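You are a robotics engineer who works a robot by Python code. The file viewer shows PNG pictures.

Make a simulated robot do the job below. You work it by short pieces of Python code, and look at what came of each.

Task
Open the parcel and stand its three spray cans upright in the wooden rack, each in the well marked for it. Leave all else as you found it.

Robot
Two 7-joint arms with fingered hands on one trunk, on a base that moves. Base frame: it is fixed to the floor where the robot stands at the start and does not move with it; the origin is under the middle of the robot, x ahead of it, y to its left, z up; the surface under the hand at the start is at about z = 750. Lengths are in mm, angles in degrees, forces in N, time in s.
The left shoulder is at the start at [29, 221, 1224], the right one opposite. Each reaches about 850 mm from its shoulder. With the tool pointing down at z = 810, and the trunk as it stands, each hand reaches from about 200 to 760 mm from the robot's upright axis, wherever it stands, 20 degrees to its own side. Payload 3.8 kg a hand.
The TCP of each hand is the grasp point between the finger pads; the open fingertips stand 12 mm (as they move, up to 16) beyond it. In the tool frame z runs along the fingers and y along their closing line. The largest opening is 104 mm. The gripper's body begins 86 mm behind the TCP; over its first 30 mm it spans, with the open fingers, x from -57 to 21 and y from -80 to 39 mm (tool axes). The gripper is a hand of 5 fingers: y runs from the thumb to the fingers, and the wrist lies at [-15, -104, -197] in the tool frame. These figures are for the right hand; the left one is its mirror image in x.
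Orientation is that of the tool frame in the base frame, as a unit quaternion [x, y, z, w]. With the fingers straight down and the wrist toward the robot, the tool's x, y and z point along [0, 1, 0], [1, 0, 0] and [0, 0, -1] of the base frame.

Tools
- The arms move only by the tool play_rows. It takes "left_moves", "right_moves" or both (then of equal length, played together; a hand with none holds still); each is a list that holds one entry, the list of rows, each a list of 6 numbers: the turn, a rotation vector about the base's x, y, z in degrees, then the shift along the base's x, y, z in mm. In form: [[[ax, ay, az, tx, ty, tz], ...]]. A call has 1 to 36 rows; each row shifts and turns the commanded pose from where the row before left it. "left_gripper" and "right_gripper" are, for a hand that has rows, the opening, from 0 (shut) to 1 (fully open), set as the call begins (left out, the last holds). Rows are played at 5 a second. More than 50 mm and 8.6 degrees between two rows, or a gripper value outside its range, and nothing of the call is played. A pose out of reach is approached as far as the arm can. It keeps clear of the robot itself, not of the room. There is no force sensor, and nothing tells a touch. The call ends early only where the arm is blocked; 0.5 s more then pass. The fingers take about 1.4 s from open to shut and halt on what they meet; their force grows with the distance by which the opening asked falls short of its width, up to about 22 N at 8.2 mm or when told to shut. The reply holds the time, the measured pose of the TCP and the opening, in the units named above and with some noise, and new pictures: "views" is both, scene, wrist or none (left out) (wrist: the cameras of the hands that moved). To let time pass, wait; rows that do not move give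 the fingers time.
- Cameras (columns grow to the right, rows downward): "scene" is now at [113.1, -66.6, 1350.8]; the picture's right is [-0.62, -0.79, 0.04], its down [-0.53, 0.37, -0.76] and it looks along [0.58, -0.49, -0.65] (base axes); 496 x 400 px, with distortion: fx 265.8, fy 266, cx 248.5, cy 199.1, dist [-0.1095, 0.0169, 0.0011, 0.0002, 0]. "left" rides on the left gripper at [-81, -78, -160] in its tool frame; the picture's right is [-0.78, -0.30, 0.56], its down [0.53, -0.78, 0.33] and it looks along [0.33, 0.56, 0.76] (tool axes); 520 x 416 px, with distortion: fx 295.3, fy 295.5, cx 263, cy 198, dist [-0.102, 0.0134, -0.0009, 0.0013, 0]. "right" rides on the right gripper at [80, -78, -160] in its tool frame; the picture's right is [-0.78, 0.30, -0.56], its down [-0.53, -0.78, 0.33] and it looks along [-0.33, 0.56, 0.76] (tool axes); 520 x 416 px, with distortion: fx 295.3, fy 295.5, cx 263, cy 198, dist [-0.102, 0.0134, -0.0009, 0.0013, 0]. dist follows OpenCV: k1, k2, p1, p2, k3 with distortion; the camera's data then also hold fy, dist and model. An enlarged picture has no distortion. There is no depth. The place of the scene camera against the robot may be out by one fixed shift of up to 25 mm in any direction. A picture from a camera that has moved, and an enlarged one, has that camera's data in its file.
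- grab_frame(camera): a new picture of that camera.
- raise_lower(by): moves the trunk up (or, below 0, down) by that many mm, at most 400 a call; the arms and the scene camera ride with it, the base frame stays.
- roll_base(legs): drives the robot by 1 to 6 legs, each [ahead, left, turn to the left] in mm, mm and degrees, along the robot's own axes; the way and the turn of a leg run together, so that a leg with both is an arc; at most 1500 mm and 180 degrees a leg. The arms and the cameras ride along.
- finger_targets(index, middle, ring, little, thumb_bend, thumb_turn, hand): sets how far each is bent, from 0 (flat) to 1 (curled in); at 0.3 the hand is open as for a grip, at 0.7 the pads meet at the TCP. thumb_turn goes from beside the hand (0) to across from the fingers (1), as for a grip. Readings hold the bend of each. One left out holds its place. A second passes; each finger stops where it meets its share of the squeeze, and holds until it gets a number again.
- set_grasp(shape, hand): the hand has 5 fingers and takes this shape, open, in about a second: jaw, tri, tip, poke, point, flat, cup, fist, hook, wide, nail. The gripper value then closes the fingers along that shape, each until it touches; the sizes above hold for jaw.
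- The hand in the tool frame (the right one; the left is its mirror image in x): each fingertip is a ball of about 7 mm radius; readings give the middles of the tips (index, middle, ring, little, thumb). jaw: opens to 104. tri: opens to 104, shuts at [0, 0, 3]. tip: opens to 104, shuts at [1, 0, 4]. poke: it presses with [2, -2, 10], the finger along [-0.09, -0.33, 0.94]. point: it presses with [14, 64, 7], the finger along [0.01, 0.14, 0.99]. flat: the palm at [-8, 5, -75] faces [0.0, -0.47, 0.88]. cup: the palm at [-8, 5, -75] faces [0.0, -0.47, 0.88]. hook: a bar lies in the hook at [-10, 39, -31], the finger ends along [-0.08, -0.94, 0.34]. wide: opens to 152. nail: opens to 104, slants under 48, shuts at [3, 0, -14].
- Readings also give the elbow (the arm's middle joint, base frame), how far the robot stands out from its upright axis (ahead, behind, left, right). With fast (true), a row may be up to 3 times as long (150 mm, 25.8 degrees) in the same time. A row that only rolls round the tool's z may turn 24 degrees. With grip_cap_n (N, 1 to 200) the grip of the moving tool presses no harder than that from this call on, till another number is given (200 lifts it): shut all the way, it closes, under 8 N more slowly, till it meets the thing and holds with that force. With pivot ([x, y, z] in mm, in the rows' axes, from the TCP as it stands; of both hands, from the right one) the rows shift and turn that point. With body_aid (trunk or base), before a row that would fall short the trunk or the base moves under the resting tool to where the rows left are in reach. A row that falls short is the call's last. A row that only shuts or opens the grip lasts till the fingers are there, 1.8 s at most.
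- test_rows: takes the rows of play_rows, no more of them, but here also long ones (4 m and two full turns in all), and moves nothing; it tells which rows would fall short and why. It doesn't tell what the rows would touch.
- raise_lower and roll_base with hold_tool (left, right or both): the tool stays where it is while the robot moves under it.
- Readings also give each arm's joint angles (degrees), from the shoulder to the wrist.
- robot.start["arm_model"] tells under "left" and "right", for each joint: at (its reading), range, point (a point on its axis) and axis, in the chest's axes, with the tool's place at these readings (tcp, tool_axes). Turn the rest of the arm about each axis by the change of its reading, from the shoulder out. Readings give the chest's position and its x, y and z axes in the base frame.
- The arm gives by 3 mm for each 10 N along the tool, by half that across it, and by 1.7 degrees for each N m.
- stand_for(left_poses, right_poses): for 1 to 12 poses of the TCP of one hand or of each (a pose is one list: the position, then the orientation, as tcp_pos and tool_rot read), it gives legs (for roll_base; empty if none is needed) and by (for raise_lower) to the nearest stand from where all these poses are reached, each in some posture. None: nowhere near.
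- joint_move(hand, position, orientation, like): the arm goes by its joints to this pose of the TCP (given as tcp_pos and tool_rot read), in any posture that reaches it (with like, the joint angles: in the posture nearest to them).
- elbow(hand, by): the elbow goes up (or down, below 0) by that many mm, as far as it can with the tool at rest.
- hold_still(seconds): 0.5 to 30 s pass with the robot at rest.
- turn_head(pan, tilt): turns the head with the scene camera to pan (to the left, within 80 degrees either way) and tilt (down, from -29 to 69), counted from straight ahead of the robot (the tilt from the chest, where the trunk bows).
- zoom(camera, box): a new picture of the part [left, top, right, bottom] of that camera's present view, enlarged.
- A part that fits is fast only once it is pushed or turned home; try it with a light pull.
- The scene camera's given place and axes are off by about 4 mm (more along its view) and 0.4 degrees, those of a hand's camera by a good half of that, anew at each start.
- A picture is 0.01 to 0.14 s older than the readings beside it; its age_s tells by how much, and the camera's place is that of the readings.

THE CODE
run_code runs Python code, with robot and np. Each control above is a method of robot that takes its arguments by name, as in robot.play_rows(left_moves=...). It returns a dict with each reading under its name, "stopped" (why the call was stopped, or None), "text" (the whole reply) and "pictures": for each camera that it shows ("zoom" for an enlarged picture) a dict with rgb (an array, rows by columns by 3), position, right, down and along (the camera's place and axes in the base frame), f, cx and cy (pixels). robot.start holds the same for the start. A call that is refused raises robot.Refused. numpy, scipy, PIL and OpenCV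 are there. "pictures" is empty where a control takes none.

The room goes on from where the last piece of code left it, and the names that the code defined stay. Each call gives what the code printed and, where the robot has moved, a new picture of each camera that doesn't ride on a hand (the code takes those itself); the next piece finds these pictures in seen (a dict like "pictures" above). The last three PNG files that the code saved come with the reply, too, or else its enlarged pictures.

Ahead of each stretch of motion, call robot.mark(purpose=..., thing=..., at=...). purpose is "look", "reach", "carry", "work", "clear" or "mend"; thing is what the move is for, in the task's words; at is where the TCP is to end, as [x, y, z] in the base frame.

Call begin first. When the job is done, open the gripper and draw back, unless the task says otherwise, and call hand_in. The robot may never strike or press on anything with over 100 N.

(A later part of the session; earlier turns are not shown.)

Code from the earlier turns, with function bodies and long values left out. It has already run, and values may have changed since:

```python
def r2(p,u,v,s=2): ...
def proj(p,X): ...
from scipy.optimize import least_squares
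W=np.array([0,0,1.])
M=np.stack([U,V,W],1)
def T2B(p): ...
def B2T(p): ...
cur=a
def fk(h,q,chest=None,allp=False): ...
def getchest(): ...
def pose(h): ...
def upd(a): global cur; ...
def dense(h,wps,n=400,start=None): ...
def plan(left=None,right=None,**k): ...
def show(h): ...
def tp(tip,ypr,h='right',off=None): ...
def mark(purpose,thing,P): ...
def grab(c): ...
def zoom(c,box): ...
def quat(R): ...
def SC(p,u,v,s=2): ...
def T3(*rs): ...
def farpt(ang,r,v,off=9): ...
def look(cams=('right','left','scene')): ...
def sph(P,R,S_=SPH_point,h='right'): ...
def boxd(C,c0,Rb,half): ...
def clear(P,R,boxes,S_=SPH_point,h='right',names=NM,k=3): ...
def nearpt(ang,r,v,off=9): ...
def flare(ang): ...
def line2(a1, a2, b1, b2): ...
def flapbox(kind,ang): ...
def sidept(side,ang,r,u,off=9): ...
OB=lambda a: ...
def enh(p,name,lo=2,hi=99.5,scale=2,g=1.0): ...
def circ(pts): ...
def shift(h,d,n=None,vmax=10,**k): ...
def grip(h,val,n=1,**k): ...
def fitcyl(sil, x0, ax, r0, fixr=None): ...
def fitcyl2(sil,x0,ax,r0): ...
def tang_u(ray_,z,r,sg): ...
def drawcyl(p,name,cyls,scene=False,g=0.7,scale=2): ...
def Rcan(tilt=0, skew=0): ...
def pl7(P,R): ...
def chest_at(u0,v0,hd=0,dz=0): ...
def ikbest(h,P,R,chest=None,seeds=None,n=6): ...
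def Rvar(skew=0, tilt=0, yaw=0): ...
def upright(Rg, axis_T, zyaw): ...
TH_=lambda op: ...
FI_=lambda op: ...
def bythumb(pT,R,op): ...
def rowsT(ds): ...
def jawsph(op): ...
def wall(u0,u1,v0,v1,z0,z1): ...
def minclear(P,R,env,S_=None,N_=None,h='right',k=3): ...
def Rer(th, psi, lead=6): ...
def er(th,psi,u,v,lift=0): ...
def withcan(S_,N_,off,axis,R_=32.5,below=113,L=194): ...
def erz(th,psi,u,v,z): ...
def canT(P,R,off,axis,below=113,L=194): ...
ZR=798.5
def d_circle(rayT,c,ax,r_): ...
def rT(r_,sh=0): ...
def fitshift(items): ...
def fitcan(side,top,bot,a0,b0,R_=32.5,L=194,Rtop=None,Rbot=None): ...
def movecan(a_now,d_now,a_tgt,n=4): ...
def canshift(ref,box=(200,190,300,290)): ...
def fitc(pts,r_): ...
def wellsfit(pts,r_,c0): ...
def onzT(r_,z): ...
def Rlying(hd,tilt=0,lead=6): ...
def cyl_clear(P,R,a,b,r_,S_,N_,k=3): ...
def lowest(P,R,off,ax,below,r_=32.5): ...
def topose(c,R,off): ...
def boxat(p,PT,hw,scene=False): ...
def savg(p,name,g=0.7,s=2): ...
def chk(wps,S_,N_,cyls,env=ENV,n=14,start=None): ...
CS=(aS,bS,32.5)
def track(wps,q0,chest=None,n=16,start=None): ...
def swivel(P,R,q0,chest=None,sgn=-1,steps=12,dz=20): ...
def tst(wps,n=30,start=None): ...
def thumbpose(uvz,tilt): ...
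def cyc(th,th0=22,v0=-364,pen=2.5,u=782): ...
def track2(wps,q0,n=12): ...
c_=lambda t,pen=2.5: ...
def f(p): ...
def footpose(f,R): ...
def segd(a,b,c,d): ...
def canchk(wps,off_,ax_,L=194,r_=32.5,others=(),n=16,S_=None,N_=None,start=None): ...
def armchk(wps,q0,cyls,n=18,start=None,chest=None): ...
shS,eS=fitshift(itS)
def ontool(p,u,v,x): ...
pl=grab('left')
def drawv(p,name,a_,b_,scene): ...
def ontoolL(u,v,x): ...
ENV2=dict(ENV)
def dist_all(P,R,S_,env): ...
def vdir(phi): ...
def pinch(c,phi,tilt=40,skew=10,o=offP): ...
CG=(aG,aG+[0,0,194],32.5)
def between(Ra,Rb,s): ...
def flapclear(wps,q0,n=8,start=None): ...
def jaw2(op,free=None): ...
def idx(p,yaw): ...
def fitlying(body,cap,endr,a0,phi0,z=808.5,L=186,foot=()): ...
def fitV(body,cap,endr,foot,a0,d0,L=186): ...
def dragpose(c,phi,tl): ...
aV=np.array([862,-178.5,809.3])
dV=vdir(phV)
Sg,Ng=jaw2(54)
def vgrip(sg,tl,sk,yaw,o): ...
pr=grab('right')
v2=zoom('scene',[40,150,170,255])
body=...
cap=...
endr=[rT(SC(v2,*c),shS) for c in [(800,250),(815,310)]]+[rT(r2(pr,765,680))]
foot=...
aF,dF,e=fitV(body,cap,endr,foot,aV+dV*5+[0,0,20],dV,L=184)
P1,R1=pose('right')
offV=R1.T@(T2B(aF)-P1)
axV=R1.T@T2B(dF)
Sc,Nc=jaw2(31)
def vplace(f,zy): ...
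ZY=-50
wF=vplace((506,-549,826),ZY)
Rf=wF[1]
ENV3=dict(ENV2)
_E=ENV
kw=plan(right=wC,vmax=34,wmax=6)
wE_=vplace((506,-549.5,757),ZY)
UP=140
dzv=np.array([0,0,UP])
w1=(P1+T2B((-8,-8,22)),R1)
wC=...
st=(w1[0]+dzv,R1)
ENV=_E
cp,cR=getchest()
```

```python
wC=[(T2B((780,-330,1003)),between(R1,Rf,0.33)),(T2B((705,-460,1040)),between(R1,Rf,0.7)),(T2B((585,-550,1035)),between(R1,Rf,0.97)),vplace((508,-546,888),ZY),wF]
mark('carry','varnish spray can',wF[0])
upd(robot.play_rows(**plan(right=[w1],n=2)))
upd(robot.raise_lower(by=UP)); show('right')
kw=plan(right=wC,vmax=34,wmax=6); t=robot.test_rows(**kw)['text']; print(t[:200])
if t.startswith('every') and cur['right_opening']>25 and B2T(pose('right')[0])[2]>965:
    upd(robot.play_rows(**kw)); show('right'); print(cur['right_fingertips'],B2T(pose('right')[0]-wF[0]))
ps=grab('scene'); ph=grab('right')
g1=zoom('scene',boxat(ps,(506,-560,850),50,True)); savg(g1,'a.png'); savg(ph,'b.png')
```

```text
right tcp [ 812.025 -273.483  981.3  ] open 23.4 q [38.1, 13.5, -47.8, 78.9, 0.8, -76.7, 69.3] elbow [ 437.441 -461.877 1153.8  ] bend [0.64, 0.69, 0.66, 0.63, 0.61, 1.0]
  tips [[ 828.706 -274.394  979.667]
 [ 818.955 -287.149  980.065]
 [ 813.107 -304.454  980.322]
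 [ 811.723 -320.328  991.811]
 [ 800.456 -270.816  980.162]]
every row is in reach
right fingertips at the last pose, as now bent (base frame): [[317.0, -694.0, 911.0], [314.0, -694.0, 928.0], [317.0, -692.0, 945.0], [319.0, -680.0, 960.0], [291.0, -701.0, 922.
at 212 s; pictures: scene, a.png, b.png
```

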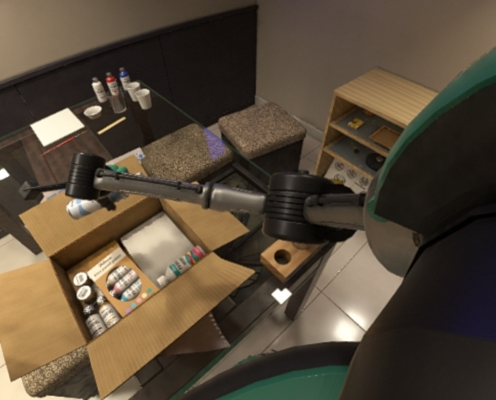

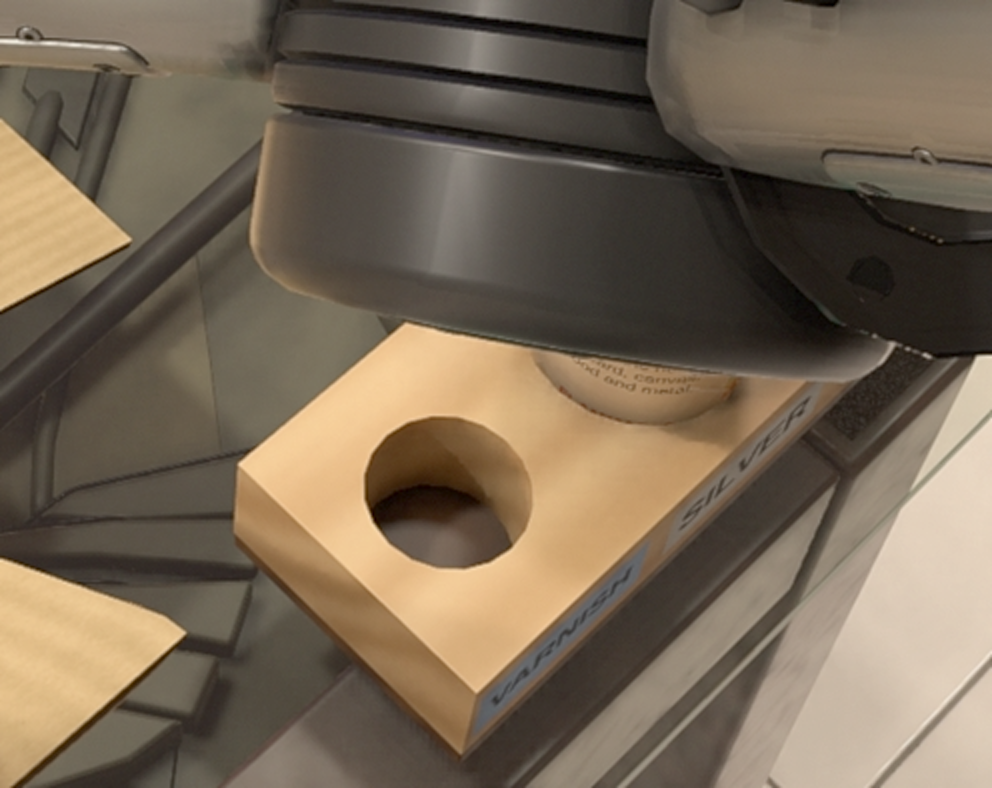

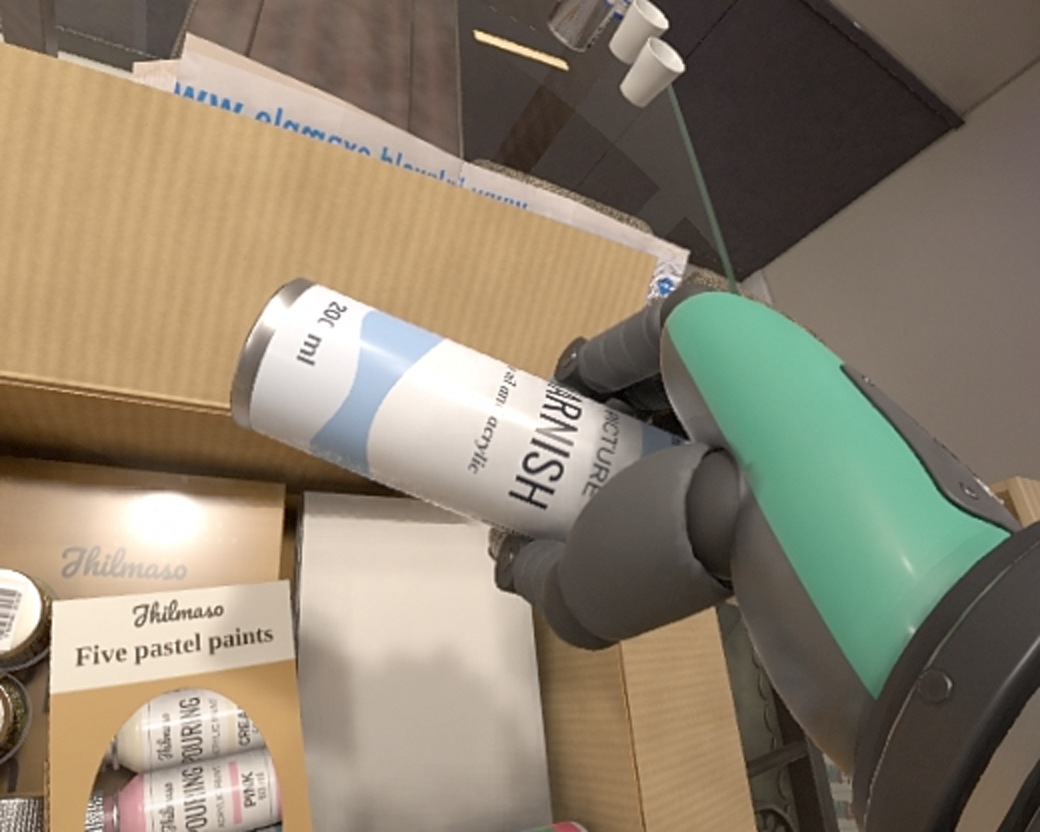

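```python
print(cur['right_fingertips'])
P1,R1=pose('right'); am=B2T(P1+R1@offV); dm=B2T(R1@axV)
v2=zoom('scene',boxat(ps,am+dm*90,55,True)); savg(v2,'a.png',g=0.8)
z1=zoom('right',[100,120,360,328]); savg(z1,'b.png',g=0.9)
```

```text
[[5.7, 15.5, 3.0], [-9.8, 11.8, 1.0], [-27.9, 13.5, -0.8], [-41.9, 19.3, -13.3], [-2.3, -11.7, 0.3]]
at 212 s; pictures: a.png, b.png
```

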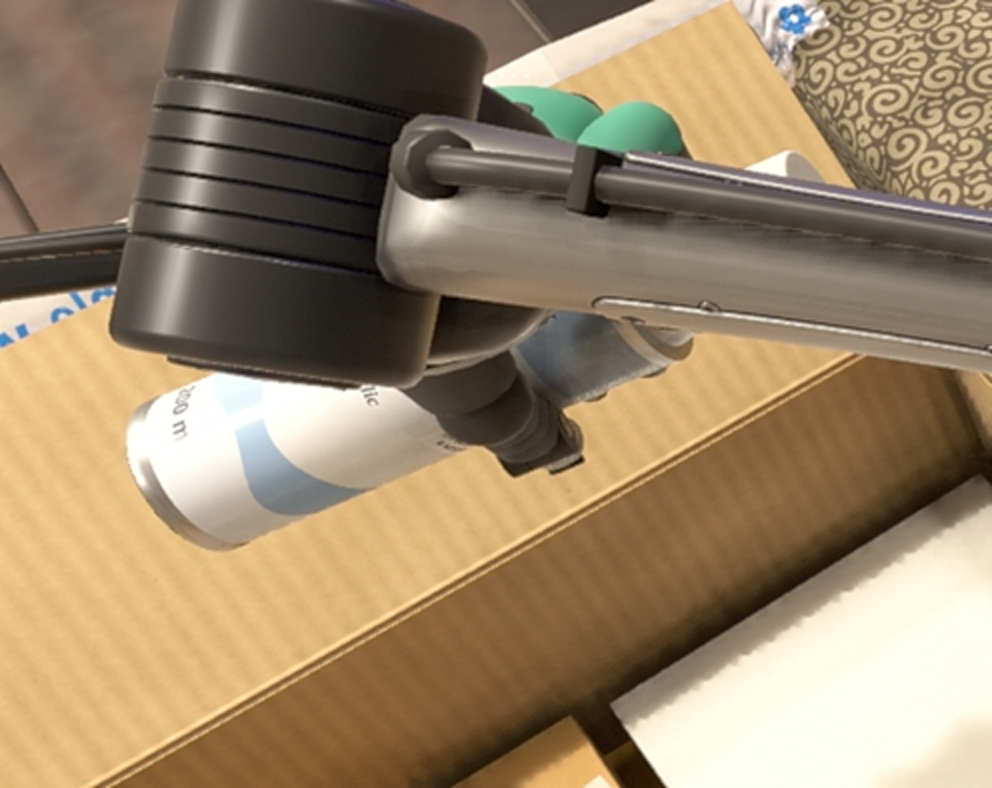

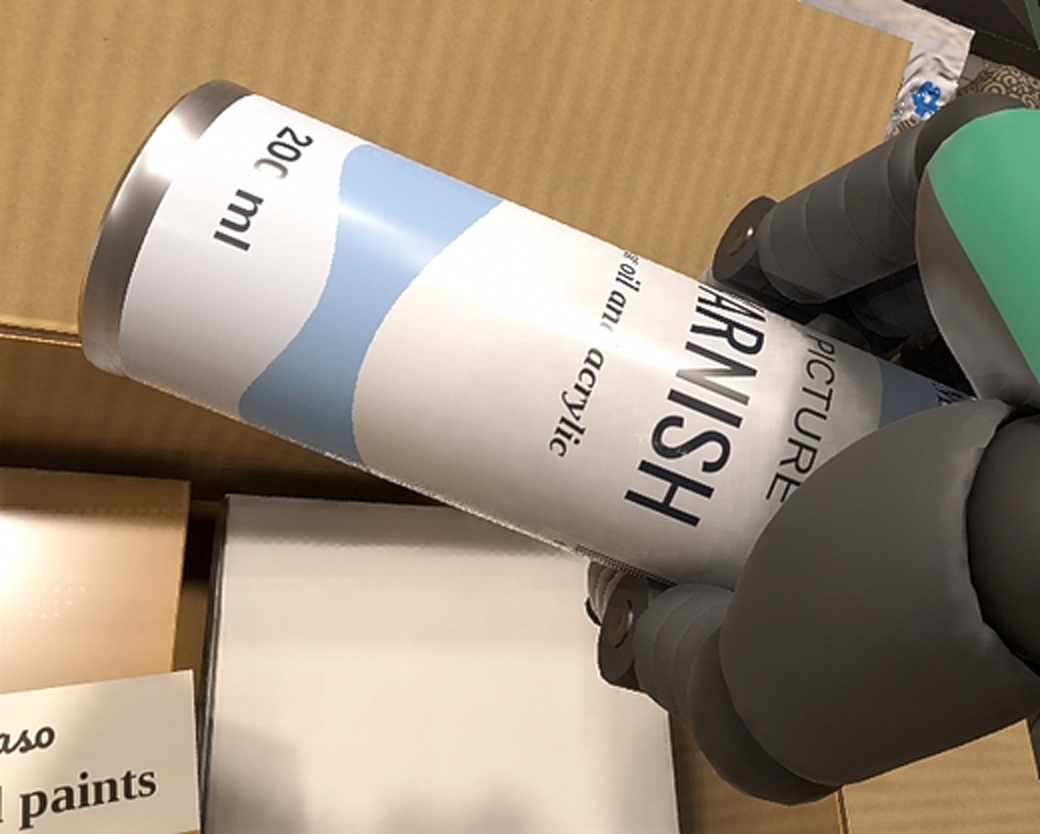

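```python
body=[rT(r2(z1,*c)) for c in [(255,95),(505,202),(700,283),(935,380),(125,376),(365,470),(570,553)]]+[rT(SC(v2,*c),shS) for c in [(245,545),(460,452),(660,370),(160,395),(215,375)]]
cap=[rT(SC(v2,*c),shS) for c in [(750,168),(785,153)]]
endr=[rT(SC(v2,*c),shS) for c in [(810,165)]]
foot=[rT(r2(z1,*c)) for c in [(80,320),(110,200),(160,115),(215,80)]]+[rT(SC(v2,*c),shS) for c in [(127,440),(150,500),(195,545)]]
aF,dF,e=fitV(body,cap,endr,foot,am+[0,0,8],dm,L=185); print(aF,dF,e)
offV=R1.T@(T2B(aF)-P1); axV=R1.T@T2B(dF); print(offV,axV,'axis at x=0',offV-axV*offV[0]/axV[0])
Sc,Nc=jaw2(20)
for zy in (-60,-50,-40):
    w=vplace((506,-549.5,757),zy); print(zy,np.round(B2T(w[0])),minclear(*w,ENV,Sc,Nc,k=4),'| shut',cyl_clear(*w,*CS,Sc,Nc,k=2),'| open',cyl_clear(*w,*CS,Sg,Ng,k=2),'cam',np.round(sph(*w,Sc)[0][-1]))
ZY=-52; wF=vplace((506,-548.5,828),ZY); Rf=wF[1]; wE_=vplace((506,-549.5,757),ZY)
wC=[(T2B((780,-330,1003)),between(R1,Rf,0.33)),(T2B((705,-460,1045)),between(R1,Rf,0.7)),(T2B((590,-555,1045)),between(R1,Rf,0.97)),vplace((508,-544,892),ZY),wF]
ENV=ENV3; canchk(wC,offV,axV,L=186,r_=22.5,others=[CS],n=16,S_=Sc,N_=Nc); ENV=_E
print(tst(wC+[wE_,(wE_[0]+Rf@np.array([0,0,-60.]),Rf)],n=36))
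armchk(wC+[wE_],cur['right_joint angles'],[CS,CG],n=10)
```

```text
[ 849.314 -189.671  988.72 ] [-0.339 -0.924  0.177] [ 0.5  0.  -0.1 -0.1 -1.1 -0.2  1.   0.6 -0.1  0.4 -0.2 -0.9  0.4  0.5
 -2.  -0.6  0.2  0.1  0.9  0.4  0.4  0.8]
[92.028  0.416  0.867] [-0.962  0.075 -0.261] axis at x=0 [  0.      7.617 -24.057]
-60 [ 511. -573.  846.] rack/i0:34 table/cam58 near/palm61 R/i2:72 | shut t0:7 t1:20 | open t0:5 t1:20 cam [ 361. -456.  805.]
-50 [ 515. -572.  846.] rack/i0:34 table/cam69 near/l4:70 R/i2:75 | shut t0:6 t1:15 | open t0:-2 t1:12 cam [ 347. -483.  805.]
-40 [ 519. -570.  846.] rack/i0:34 near/l4:71 R/i1:76 table/cam77 | shut t0:6 t1:11 | open t0:-6 t1:5 cam [ 337. -511.  805.]
[ 812. -273.  981.] foot [ 849. -190.  989.] can far 95 [346] | hand far/i1:109 ['heel387']
[ 807. -283.  986.] foot [ 838. -197.  983.] can far 98 [340] | hand far/i1:116 ['heel387']
[ 799. -297.  991.] foot [ 825. -209.  978.] can far 104 [330] | hand far/i1:126 ['l0:380']
[ 790. -313.  997.] foot [ 810. -226.  974.] can far 111 [318] | hand far/i1:137 ['l0:368']
[ 779. -332. 1004.] foot [ 794. -247.  971.] can far 119 [304] | hand wR/t0:140 ['l0:354']
[ 766. -357. 1014.] foot [ 776. -276.  971.] can far 132 [285] | hand R/t0:140 ['t1:330']
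[ 751. -387. 1027.] foot [ 757. -312.  975.] can wR 118 [261] | hand R/t0:147 ['t1:299']
[ 733. -421. 1038.] foot [ 735. -351.  978.] can R 104 [233] | hand R/t0:161 ['t1:266']
[ 711. -452. 1045.] foot [ 710. -391.  976.] can R 101 [203] | hand near/cam141 ['t1:232']
[ 683. -483. 1045.] foot [ 679. -431.  969.] can R 108 [175] | hand near/cam110 ['t1:193']
[ 647. -518. 1045.] foot [ 641. -475.  964.] can near 104 [132] | hand near/cam83 ['t1:149']
[ 608. -547. 1045.] foot [ 600. -514.  959.] can near 108 [90] | hand near/cam77 ['t1:114']
[ 569. -560. 1039.] foot [ 561. -534.  951.] can near 108 [55] | hand near/cam94 ['t0:89']
[ 528. -566. 1005.] foot [ 520. -542.  917.] can near 100 [35] | hand near/cam112 ['t0:49']
[ 515. -568.  965.] foot [ 507. -545.  876.] can rack 77 [31] | hand near/i4:82 ['t0:14']
[ 514. -571.  917.] foot [ 506. -548.  828.] can rack 29 [27] | hand near/i4:62 ['t0:7']
every row is in reach
[ 812. -273.  981.] [ 38.  14. -48.  79.   1. -76.  69.] 0.0 elbow [ 437. -462. 1154.] wrist [ 694. -257. 1170.] [240, 304]
[ 800. -294.  990.] [ 39.  17. -53.  84.  -4. -80.  63.] 0.0 elbow [ 436. -479. 1157.] wrist [ 673. -251. 1169.] [233, 293]
[ 782. -326. 1001.] [ 38.  24. -58.  92.  -8. -83.  56.] 0.0 elbow [ 427. -509. 1161.] wrist [ 644. -261. 1165.] [223, 276]
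[ 759. -372. 1020.] [ 38.  34. -63. 102. -11. -84.  48.] 0.0 elbow [ 411. -555. 1173.] wrist [ 607. -291. 1163.] [221, 261]
[ 726. -432. 1041.] [ 35.  48. -66. 115. -16. -83.  42.] 0.0 elbow [ 378. -613. 1200.] wrist [ 560. -341. 1161.] [235, 267]
[ 677. -490. 1045.] [ 31.  63. -71. 124. -26. -79.  42.] 0.0 elbow [ 331. -663. 1239.] wrist [ 497. -397. 1139.] [240, 285]
[ 607. -547. 1045.] [ 23.  80. -79. 132. -44. -77.  47.] 0.0 elbow [ 279. -697. 1298.] wrist [ 414. -459. 1114.] [222, 284]
[ 533. -565. 1011.] [ 14.  83. -87. 130. -60. -83.  54.] 0.0 elbow [ 261. -700. 1305.] wrist [ 334. -481. 1071.] [225, 284]
[ 514. -571.  931.] [ 11.  71. -90. 113. -66. -85.  60.] 0.0 elbow [ 266. -682. 1250.] wrist [ 315. -487.  989.] [208, 261]
[ 514. -572.  846.] [ 10.  58. -91.  91. -67. -83.  68.] 0.0 elbow [ 273. -645. 1190.] wrist [ 315. -489.  904.] [195, 244]
at 212 s; pictures: scene
```

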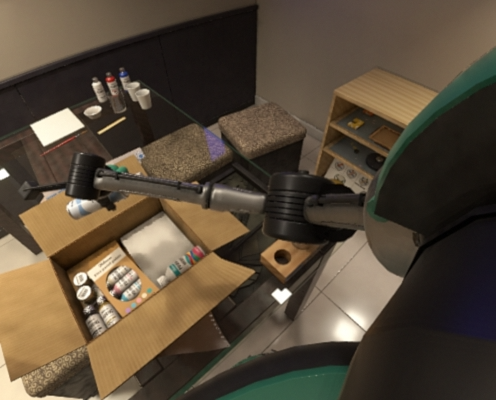

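```python
ZY=-66; wF=vplace((506,-548.5,828),ZY); Rf=wF[1]; wE_=vplace((506,-549.5,757),ZY)
print(minclear(*wE_,ENV,Sc,Nc,k=4),'| shut',cyl_clear(*wE_,*CS,Sc,Nc,k=2),'| open',cyl_clear(*wE_,*CS,Sg,Ng,k=2))
wC=[(T2B((780,-330,1003)),between(R1,Rf,0.33)),(T2B((705,-460,1048)),between(R1,Rf,0.7)),(T2B((590,-560,1052)),between(R1,Rf,0.97)),vplace((508,-543,895),ZY),wF]
ENV=ENV3; canchk(wC+[wE_],offV,axV,L=186,r_=22.5,others=[CS],n=18,S_=Sc,N_=Nc); ENV=_E
t2=tst(wC+[wE_,(wE_[0]+Rf@np.array([0,0,-60.]),Rf)],n=36); print(t2)
P,R=dense('right',wC,n=60); mn=min(min(v.min() for v in dist_all(p,r.as_matrix(),Sc,ENV).values()) for p,r in zip(P,R)); print(mn)
kw=plan(right=wC,vmax=34,wmax=6); t=robot.test_rows(**kw)['text']
if t.startswith('every') and t2.startswith('every') and mn>30:
    mark('carry','varnish spray can',wF[0])
    upd(robot.play_rows(**kw)); show('right'); print(cur['right_fingertips'],B2T(pose('right')[0]-wF[0]))
    ps=grab('scene'); ph=grab('right')
    g1=zoom('scene',boxat(ps,(506,-560,890),60,True)); savg(g1,'a.png'); savg(ph,'b.png')
```

```text
rack/i0:34 table/cam50 near/palm55 R/i2:71 | shut t0:9 r0:19 | open t0:10 t1:25
[ 812. -273.  981.] foot [ 849. -190.  989.] can far 95 [346] | hand far/i1:109 ['heel387']
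[ 807. -283.  985.] foot [ 839. -197.  982.] can far 97 [340] | hand far/i1:116 ['heel388']
[ 799. -297.  991.] foot [ 827. -211.  977.] can far 101 [329] | hand far/i1:125 ['l0:379']
[ 789. -315.  997.] foot [ 813. -229.  973.] can far 108 [316] | hand far/i1:137 ['l0:366']
[ 778. -334. 1005.] foot [ 798. -251.  970.] can far 116 [302] | hand wR/t0:141 ['l0:351']
[ 765. -360. 1016.] foot [ 780. -281.  971.] can far 129 [282] | hand R/t0:141 ['t0:328']
[ 748. -392. 1029.] foot [ 760. -319.  975.] can wR 114 [256] | hand R/t0:150 ['t0:296']
[ 729. -426. 1041.] foot [ 738. -359.  979.] can R 103 [228] | hand R/t0:165 ['t0:262']
[ 707. -458. 1048.] foot [ 712. -399.  977.] can R 104 [198] | hand near/cam152 ['t0:228']
[ 679. -490. 1050.] foot [ 681. -439.  973.] can R 114 [170] | hand near/cam124 ['t0:190']
[ 644. -524. 1051.] foot [ 645. -482.  969.] can near 112 [135] | hand near/cam95 ['t0:150']
[ 608. -551. 1052.] foot [ 607. -518.  966.] can near 117 [91] | hand near/cam76 ['t0:119']
[ 571. -564. 1047.] foot [ 569. -537.  959.] can near 116 [57] | hand near/cam76 ['t0:96']
[ 530. -567. 1017.] foot [ 527. -541.  929.] can near 102 [37] | hand near/cam82 ['t0:61']
[ 510. -567.  979.] foot [ 508. -543.  891.] can rack 92 [32] | hand near/cam87 ['t0:27']
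[ 508. -572.  935.] foot [ 506. -547.  846.] can rack 47 [28] | hand near/palm66 ['t0:11']
[ 508. -573.  890.] foot [ 506. -549.  801.] can rack 2 [27] | hand near/palm50 ['t0:10']
[ 508. -574.  846.] foot [ 506. -550.  757.] can rack -11 [26] | hand rack/i0:34 ['t0:9']
every row is in reach
57.5586912126617
right tcp [ 508.735 -573.485  917.9  ] open 21.4 q [12.4, 63.1, -88.9, 110.0, -54.5, -95.8, 56.4] elbow [ 278.794 -662.38  1210.8  ] bend [0.65, 0.7, 0.69, 0.65, 0.61, 1.0]
  tips [[ 524.327 -568.161  911.515]
 [ 519.651 -573.615  928.318]
 [ 517.859 -575.7    944.507]
 [ 519.962 -566.15   962.747]
 [ 497.746 -577.468  914.549]]
[[7.1, 15.9, 3.0], [-10.4, 10.8, 1.7], [-26.5, 9.6, -1.3], [-41.6, 16.6, -13.6], [2.5, -11.9, 0.1]] [ 0.289 -0.82   1.13 ]
at 217 s; pictures: scene, a.png, b.png
```

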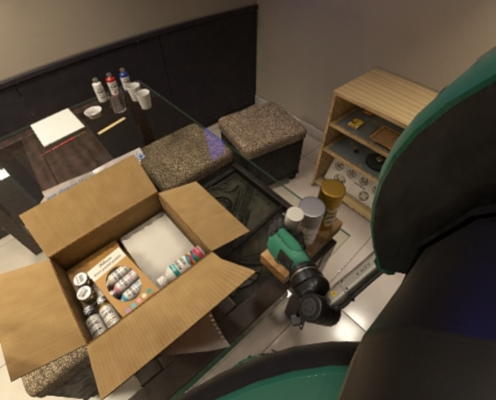

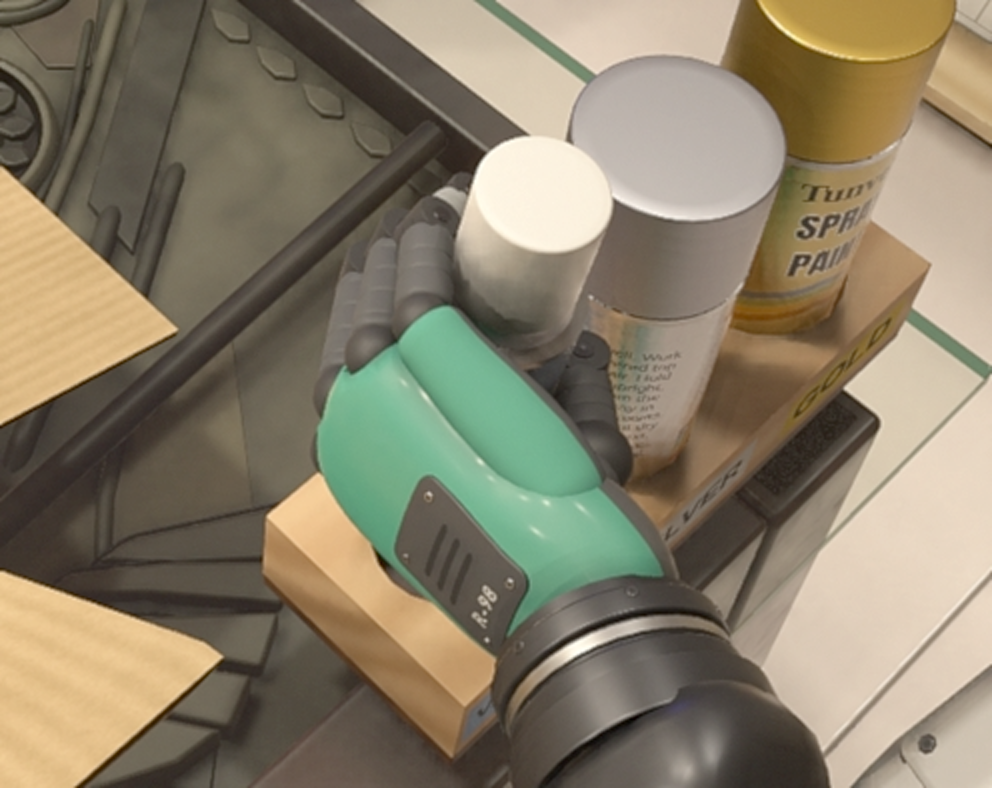

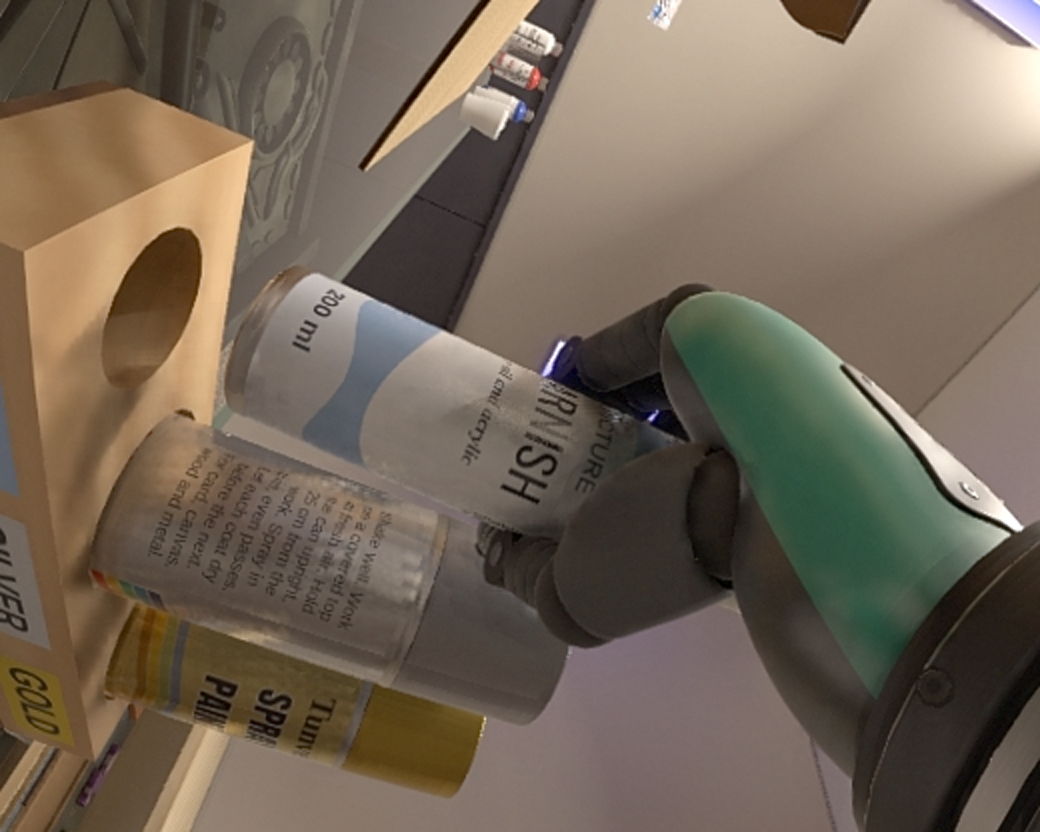

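```python
z1=zoom('right',[20,90,200,234]); savg(z1,'a.png',g=0.65)
g1=zoom('scene',[255,180,339,248]); savg(g1,'b.png',g=0.9)
pl=grab('left'); print(proj(pl,T2B(np.array([[506,-549.5,800],[506,-549.5,1000.]]))),B2T(pl['position']),B2T(ph['position']))
savg(pl,'c.png')
```

```text
Traceback (most recent call last):
  File "code142", line 3, in <module>
    pl=grab('left'); print(proj(pl,T2B(np.array([[506,-549.5,800],[506,-549.5,1000.]]))),B2T(pl['position']),B2T(ph['position']))
                                   ~~~^^^^^^^^^^^^^^^^^^^^^^^^^^^^^^^^^^^^^^^^^^^^^^^^^
  File "code8", line 4, in T2B
    def T2B(p): return M@np.array(p,float)
                       ~^~~~~~~~~~~~~~~~~~
ValueError: matmul: Input operand 1 has a mismatch in its core dimension 0, with gufunc signature (n?,k),(k,m?)->(n?,m?) (size 2 is different from 3)
at 217 s; pictures: a.png, b.png
```

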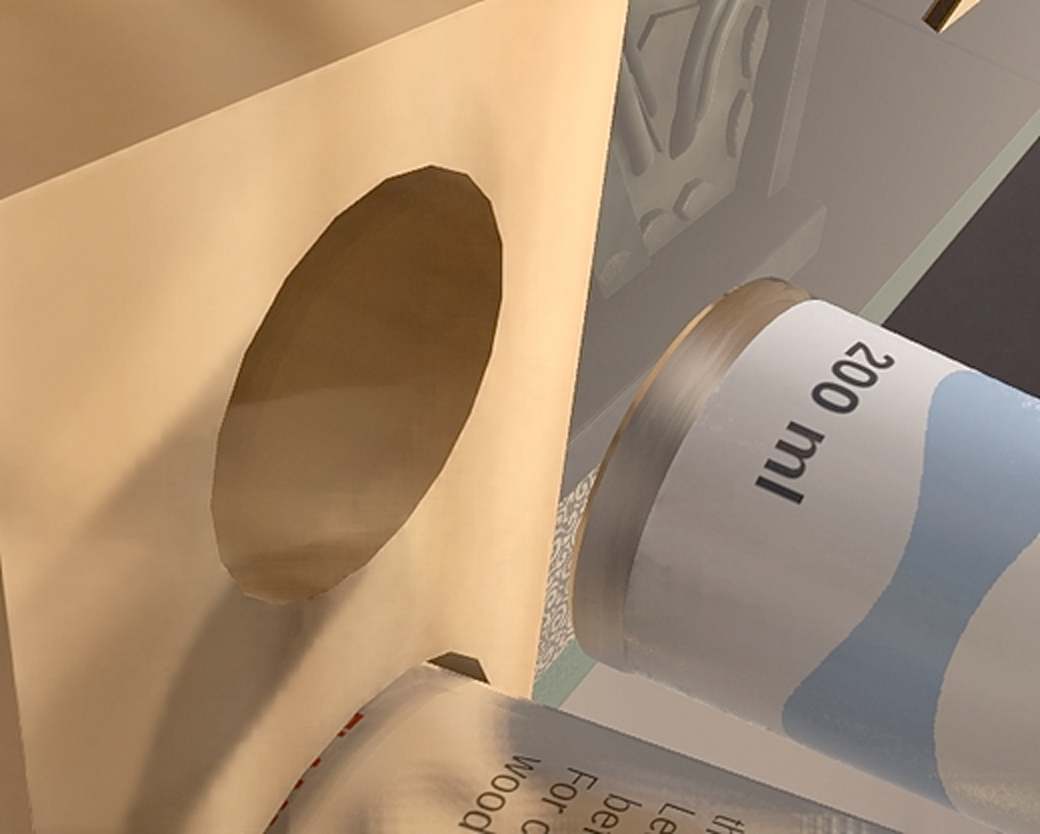

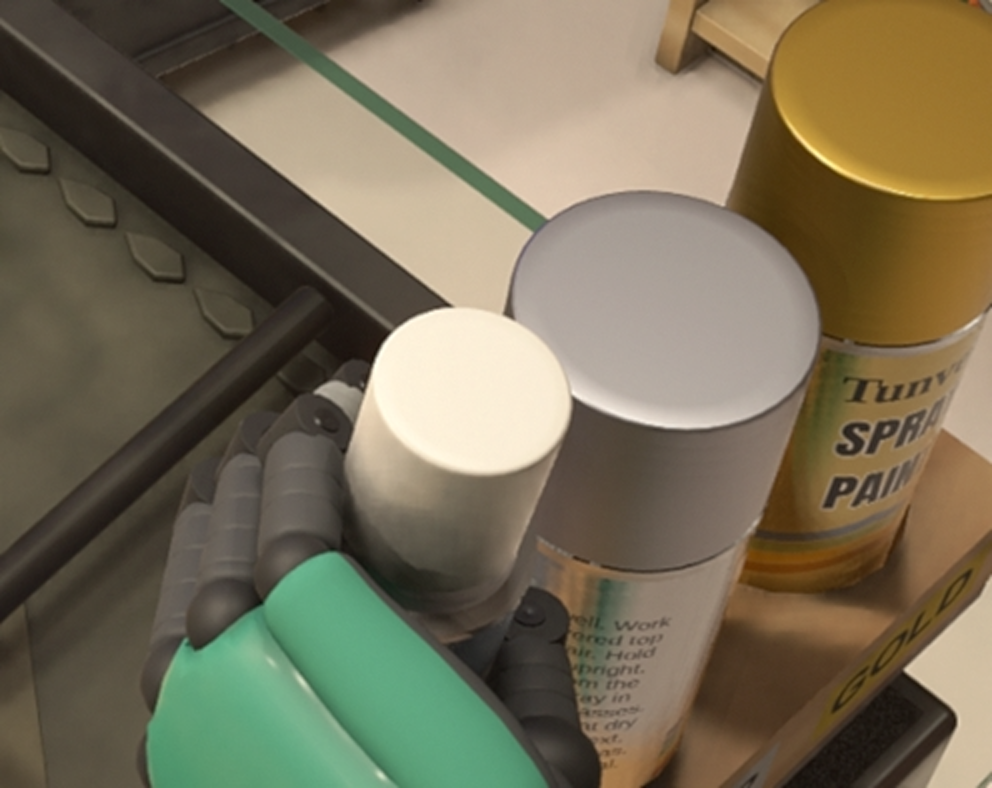

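```python
pts=np.array([T2B((506,-549.5,800)),T2B((506,-549.5,1000))])
print(proj(pl,pts),B2T(pl['position']),B2T(ph['position']))
savg(pl,'a.png')
z2=zoom('right',[100,110,340,302]); savg(z2,'b.png',g=0.65)
```

```text
[[510.982  -0.776]
 [508.545 -99.473]] [ 572.111  157.757 1342.4  ] [ 373.217 -441.562  875.4  ]
at 217 s; pictures: a.png, b.png
```

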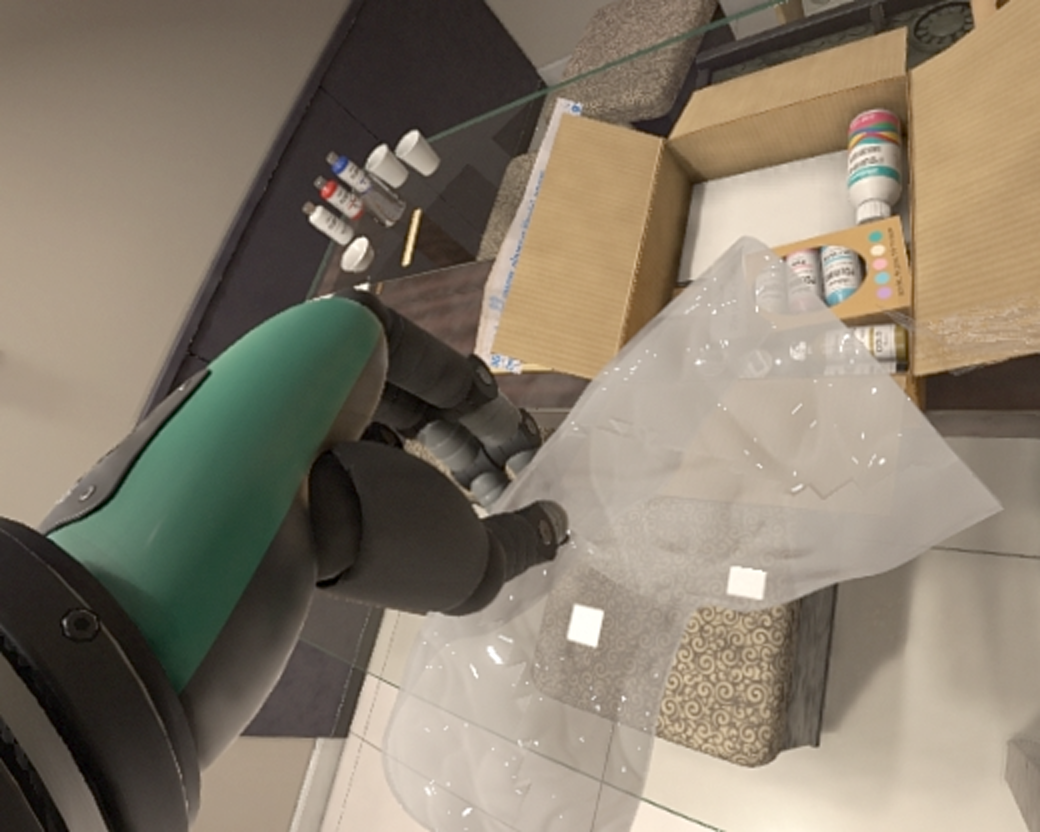

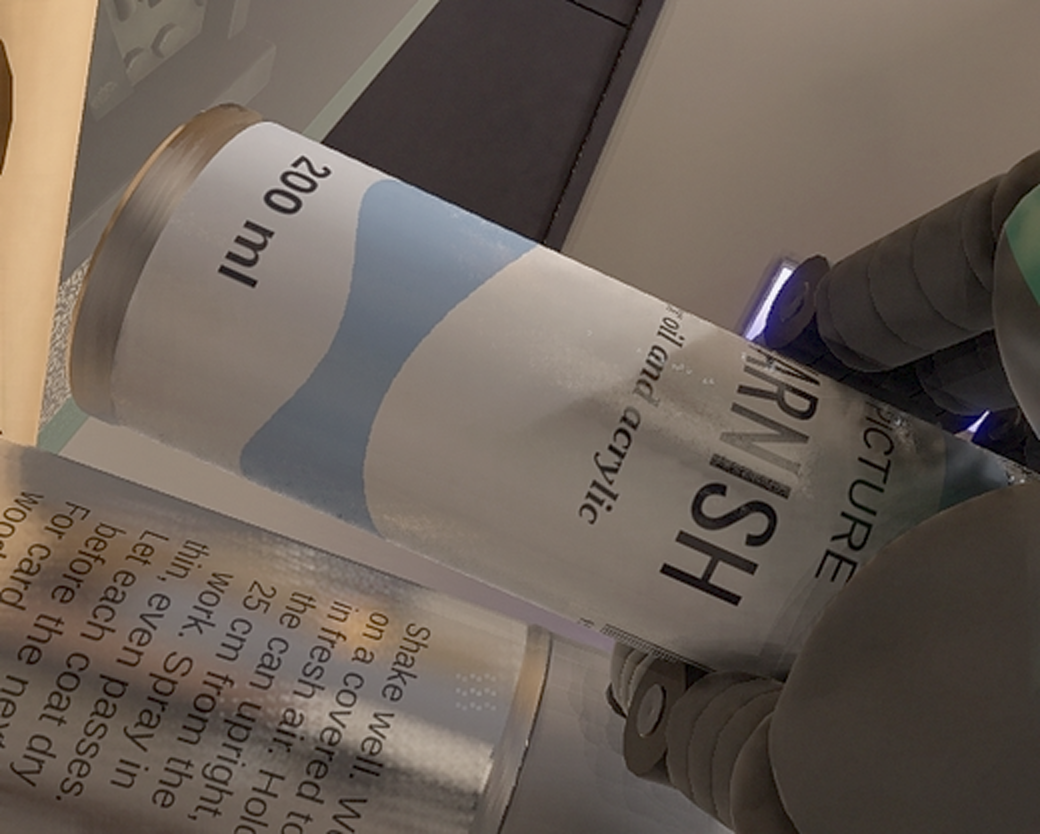

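```python
VV=[(432,165),(468,176),(492,203),(502,245),(501,297),(403,528),(362,566),(322,596),(283,604),(247,595),(222,565),(212,505),(218,432),(245,355),(287,278),(336,215),(385,180)]
def fitvert(rays,rw=24.0):
    def f(q):
        out=[]
        for r_ in rays:
            o,e=rT(r_,q); out.append(d_circle((o,e),np.array([506,-549.5,ZR]),W,rw))
        return np.r_[out,q*0.02]
    s=least_squares(f,np.zeros(3)+0.01); return s.x,np.round(s.fun[:len(rays)],2)
shH,eH=fitvert([r2(z1,*c) for c in VV]); print(shH,eH)
for c in [(25,250),(252,142),(92,760)]: print('rack corner',onzT(rT(r2(ph,*c),shH),ZR))
itS=[(SC(g1,*c),'G') for c in [(742,583),(810,592),(870,577),(903,540)]]
gS=zoom('scene',boxat(ps,(506,-600,800),60,True)); savg(gS,'a.png',g=0.85)
bodyH=[r2(z2,*c) for c in [(275,122),(400,181),(540,246),(700,318),(125,424),(245,474),(378,535),(580,621)]]
footH=[r2(z1,*c) for c in [(765,278),(715,300),(665,352),(615,440),(582,535),(573,610)]]
def fitV2(shH,shS,Rb,useS=True):
    body=[rT(r_,shH) for r_ in bodyH]; foot=[rT(r_,shH) for r_ in footH]
    topS=[rT(SC(g1,*c),shS) for c in [(373,370),(400,326),(460,307),(520,323),(560,365),(571,410)]]
    def geo(p): d=np.array([p[3]/100,p[4]/100,1]); return p[:3],d/np.linalg.norm(d)
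    def f(p):
        a_,d_=geo(p); out=[]
        for o,e in body:
            n=np.cross(d_,e); n/=np.linalg.norm(n); out.append((abs((o-a_)@n)-Rb)/0.15)
        out+=[d_circle(r_,a_+d_*0.7,d_,Rb-0.2)/0.4 for r_ in foot]
        if useS: out+=[d_circle(r_,a_+d_*185,d_,17.0)/1.5 for r_ in topS]
        return np.array(out)
    s=least_squares(f,[506,-549,828,0.1,0.1]); a_,d_=geo(s.x); return a_,d_,np.round(s.fun,1)
for Rb in (22.3,22.5):
    for uS in (False,True):
        a_,d_,e=fitV2(shH,shS,Rb,uS); print(Rb,uS,a_,d_,e)
```

```text
[ 0.408  0.709 -1.6  ] [ 0.04 -0.06  0.09 -0.04 -0.13  0.13 -0.13  0.18 -0.07 -0.02  0.02 -0.1
  0.07 -0.04 -0.05  0.12 -0.01]
rack corner [ 460.416 -510.821]
rack corner [ 550.785 -511.859]
rack corner [ 457.187 -760.661]
22.3 False [ 511.962 -548.373  828.319] [-0.097  0.014  0.995] [ 0.6 -0.5 -0.9  0.6  0.4 -1.3  1.2 -0.3  0.1  0.3  0.5 -0.1 -0.5 -0.2]
22.3 True [ 512.047 -548.42   828.364] [-0.101  0.016  0.995] [ 0.6 -0.5 -0.9  0.6  0.6 -1.2  1.1 -0.6  0.1  0.3  0.5 -0.1 -0.5 -0.1
  0.3 -0.1 -0.1  0.2  0.4  1. ]
22.5 False [ 513.202 -549.337  827.919] [-0.097  0.014  0.995] [ 0.6 -0.5 -0.9  0.6  0.4 -1.3  1.2 -0.3  0.1  0.3  0.5 -0.1 -0.5 -0.2]
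22.5 True [ 513.447 -549.509  828.014] [-0.106  0.02   0.994] [ 0.7 -0.5 -0.9  0.4  0.8 -1.2  1.  -0.9  0.3  0.3  0.4 -0.2 -0.6 -0.1
  0.2 -0.2 -0.2  0.2  0.5  1.1]
at 217 s; pictures: a.png
```

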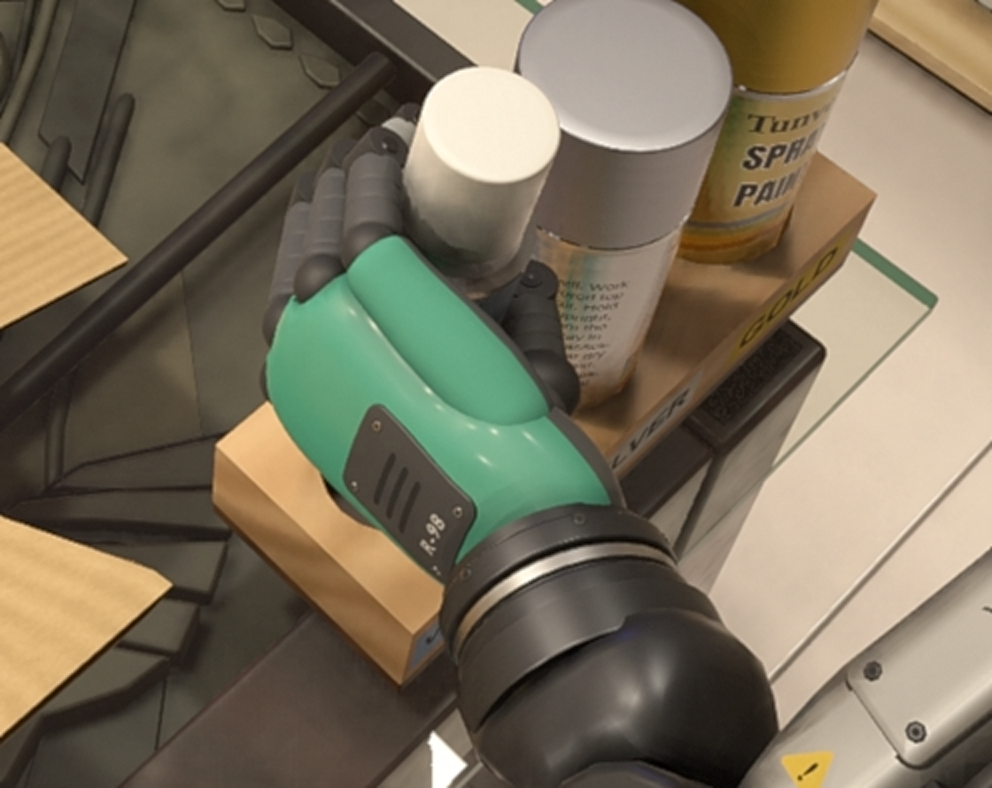

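```python
a1,d1,e=fitV2(shH,shS,22.33,True); print(a1,d1)
P1,R1=pose('right'); offV=R1.T@(T2B(a1)-P1); axV=R1.T@T2B(d1)
w=movecan(a1,d1,(506,-549.5,803.5)); wl=movecan(a1,d1,(506,-549.5,757))
for x in (w,wl): print(np.round(B2T(x[0]),1),minclear(*x,ENV,Sc,Nc,k=3),cyl_clear(*x,*CS,Sc,Nc,k=2),cyl_clear(*x,*CS,Sg,Ng,k=2))
kw=plan(right=[w],n=5); t=robot.test_rows(**kw)['text']; print(t[:40])
if t.startswith('every'):
    mark('carry','varnish spray can',w[0])
    upd(robot.play_rows(**kw)); show('right'); print(B2T(pose('right')[0]-w[0]),cur['right_fingertips'])
    ps=grab('scene'); ph=grab('right')
    z1=zoom('right',[70,110,210,222]); savg(z1,'a.png',g=0.65)
    z2=zoom('right',[100,110,340,302]); savg(z2,'b.png',g=0.65)
    g1=zoom('scene',[255,185,339,253]); savg(g1,'c.png',g=0.9)
```

```text
[ 512.257 -548.584  828.311] [-0.101  0.016  0.995]
[ 511.6 -575.9  892.6] near/palm53 rack/i0:79 R/i2:90 t0:6 r0:19 t0:6 t1:22
[ 511.6 -575.9  846.1] rack/i0:33 near/palm54 table/cam62 t0:6 r0:19 t0:6 t1:22
every row is in reach
right fingertips a
right tcp [ 512.129 -576.217  893.6  ] open 21.6 q [12.9, 62.2, -88.1, 108.0, -49.6, -90.8, 54.9] elbow [ 281.535 -659.618 1212.9  ] bend [0.66, 0.7, 0.69, 0.65, 0.62, 1.0]
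  tips [[ 526.338 -570.46   885.342]
 [ 524.023 -576.513  902.881]
 [ 523.843 -578.856  919.133]
 [ 527.76  -569.599  937.223]
 [ 501.175 -581.174  891.682]]
[ 0.566 -0.357  1.034] [[7.7, 15.4, 2.6], [-10.4, 10.8, 1.7], [-26.5, 9.6, -1.3], [-41.6, 16.6, -13.6], [1.8, -12.0, 1.0]]
at 219 s; pictures: scene, a.png, b.png, c.png
```

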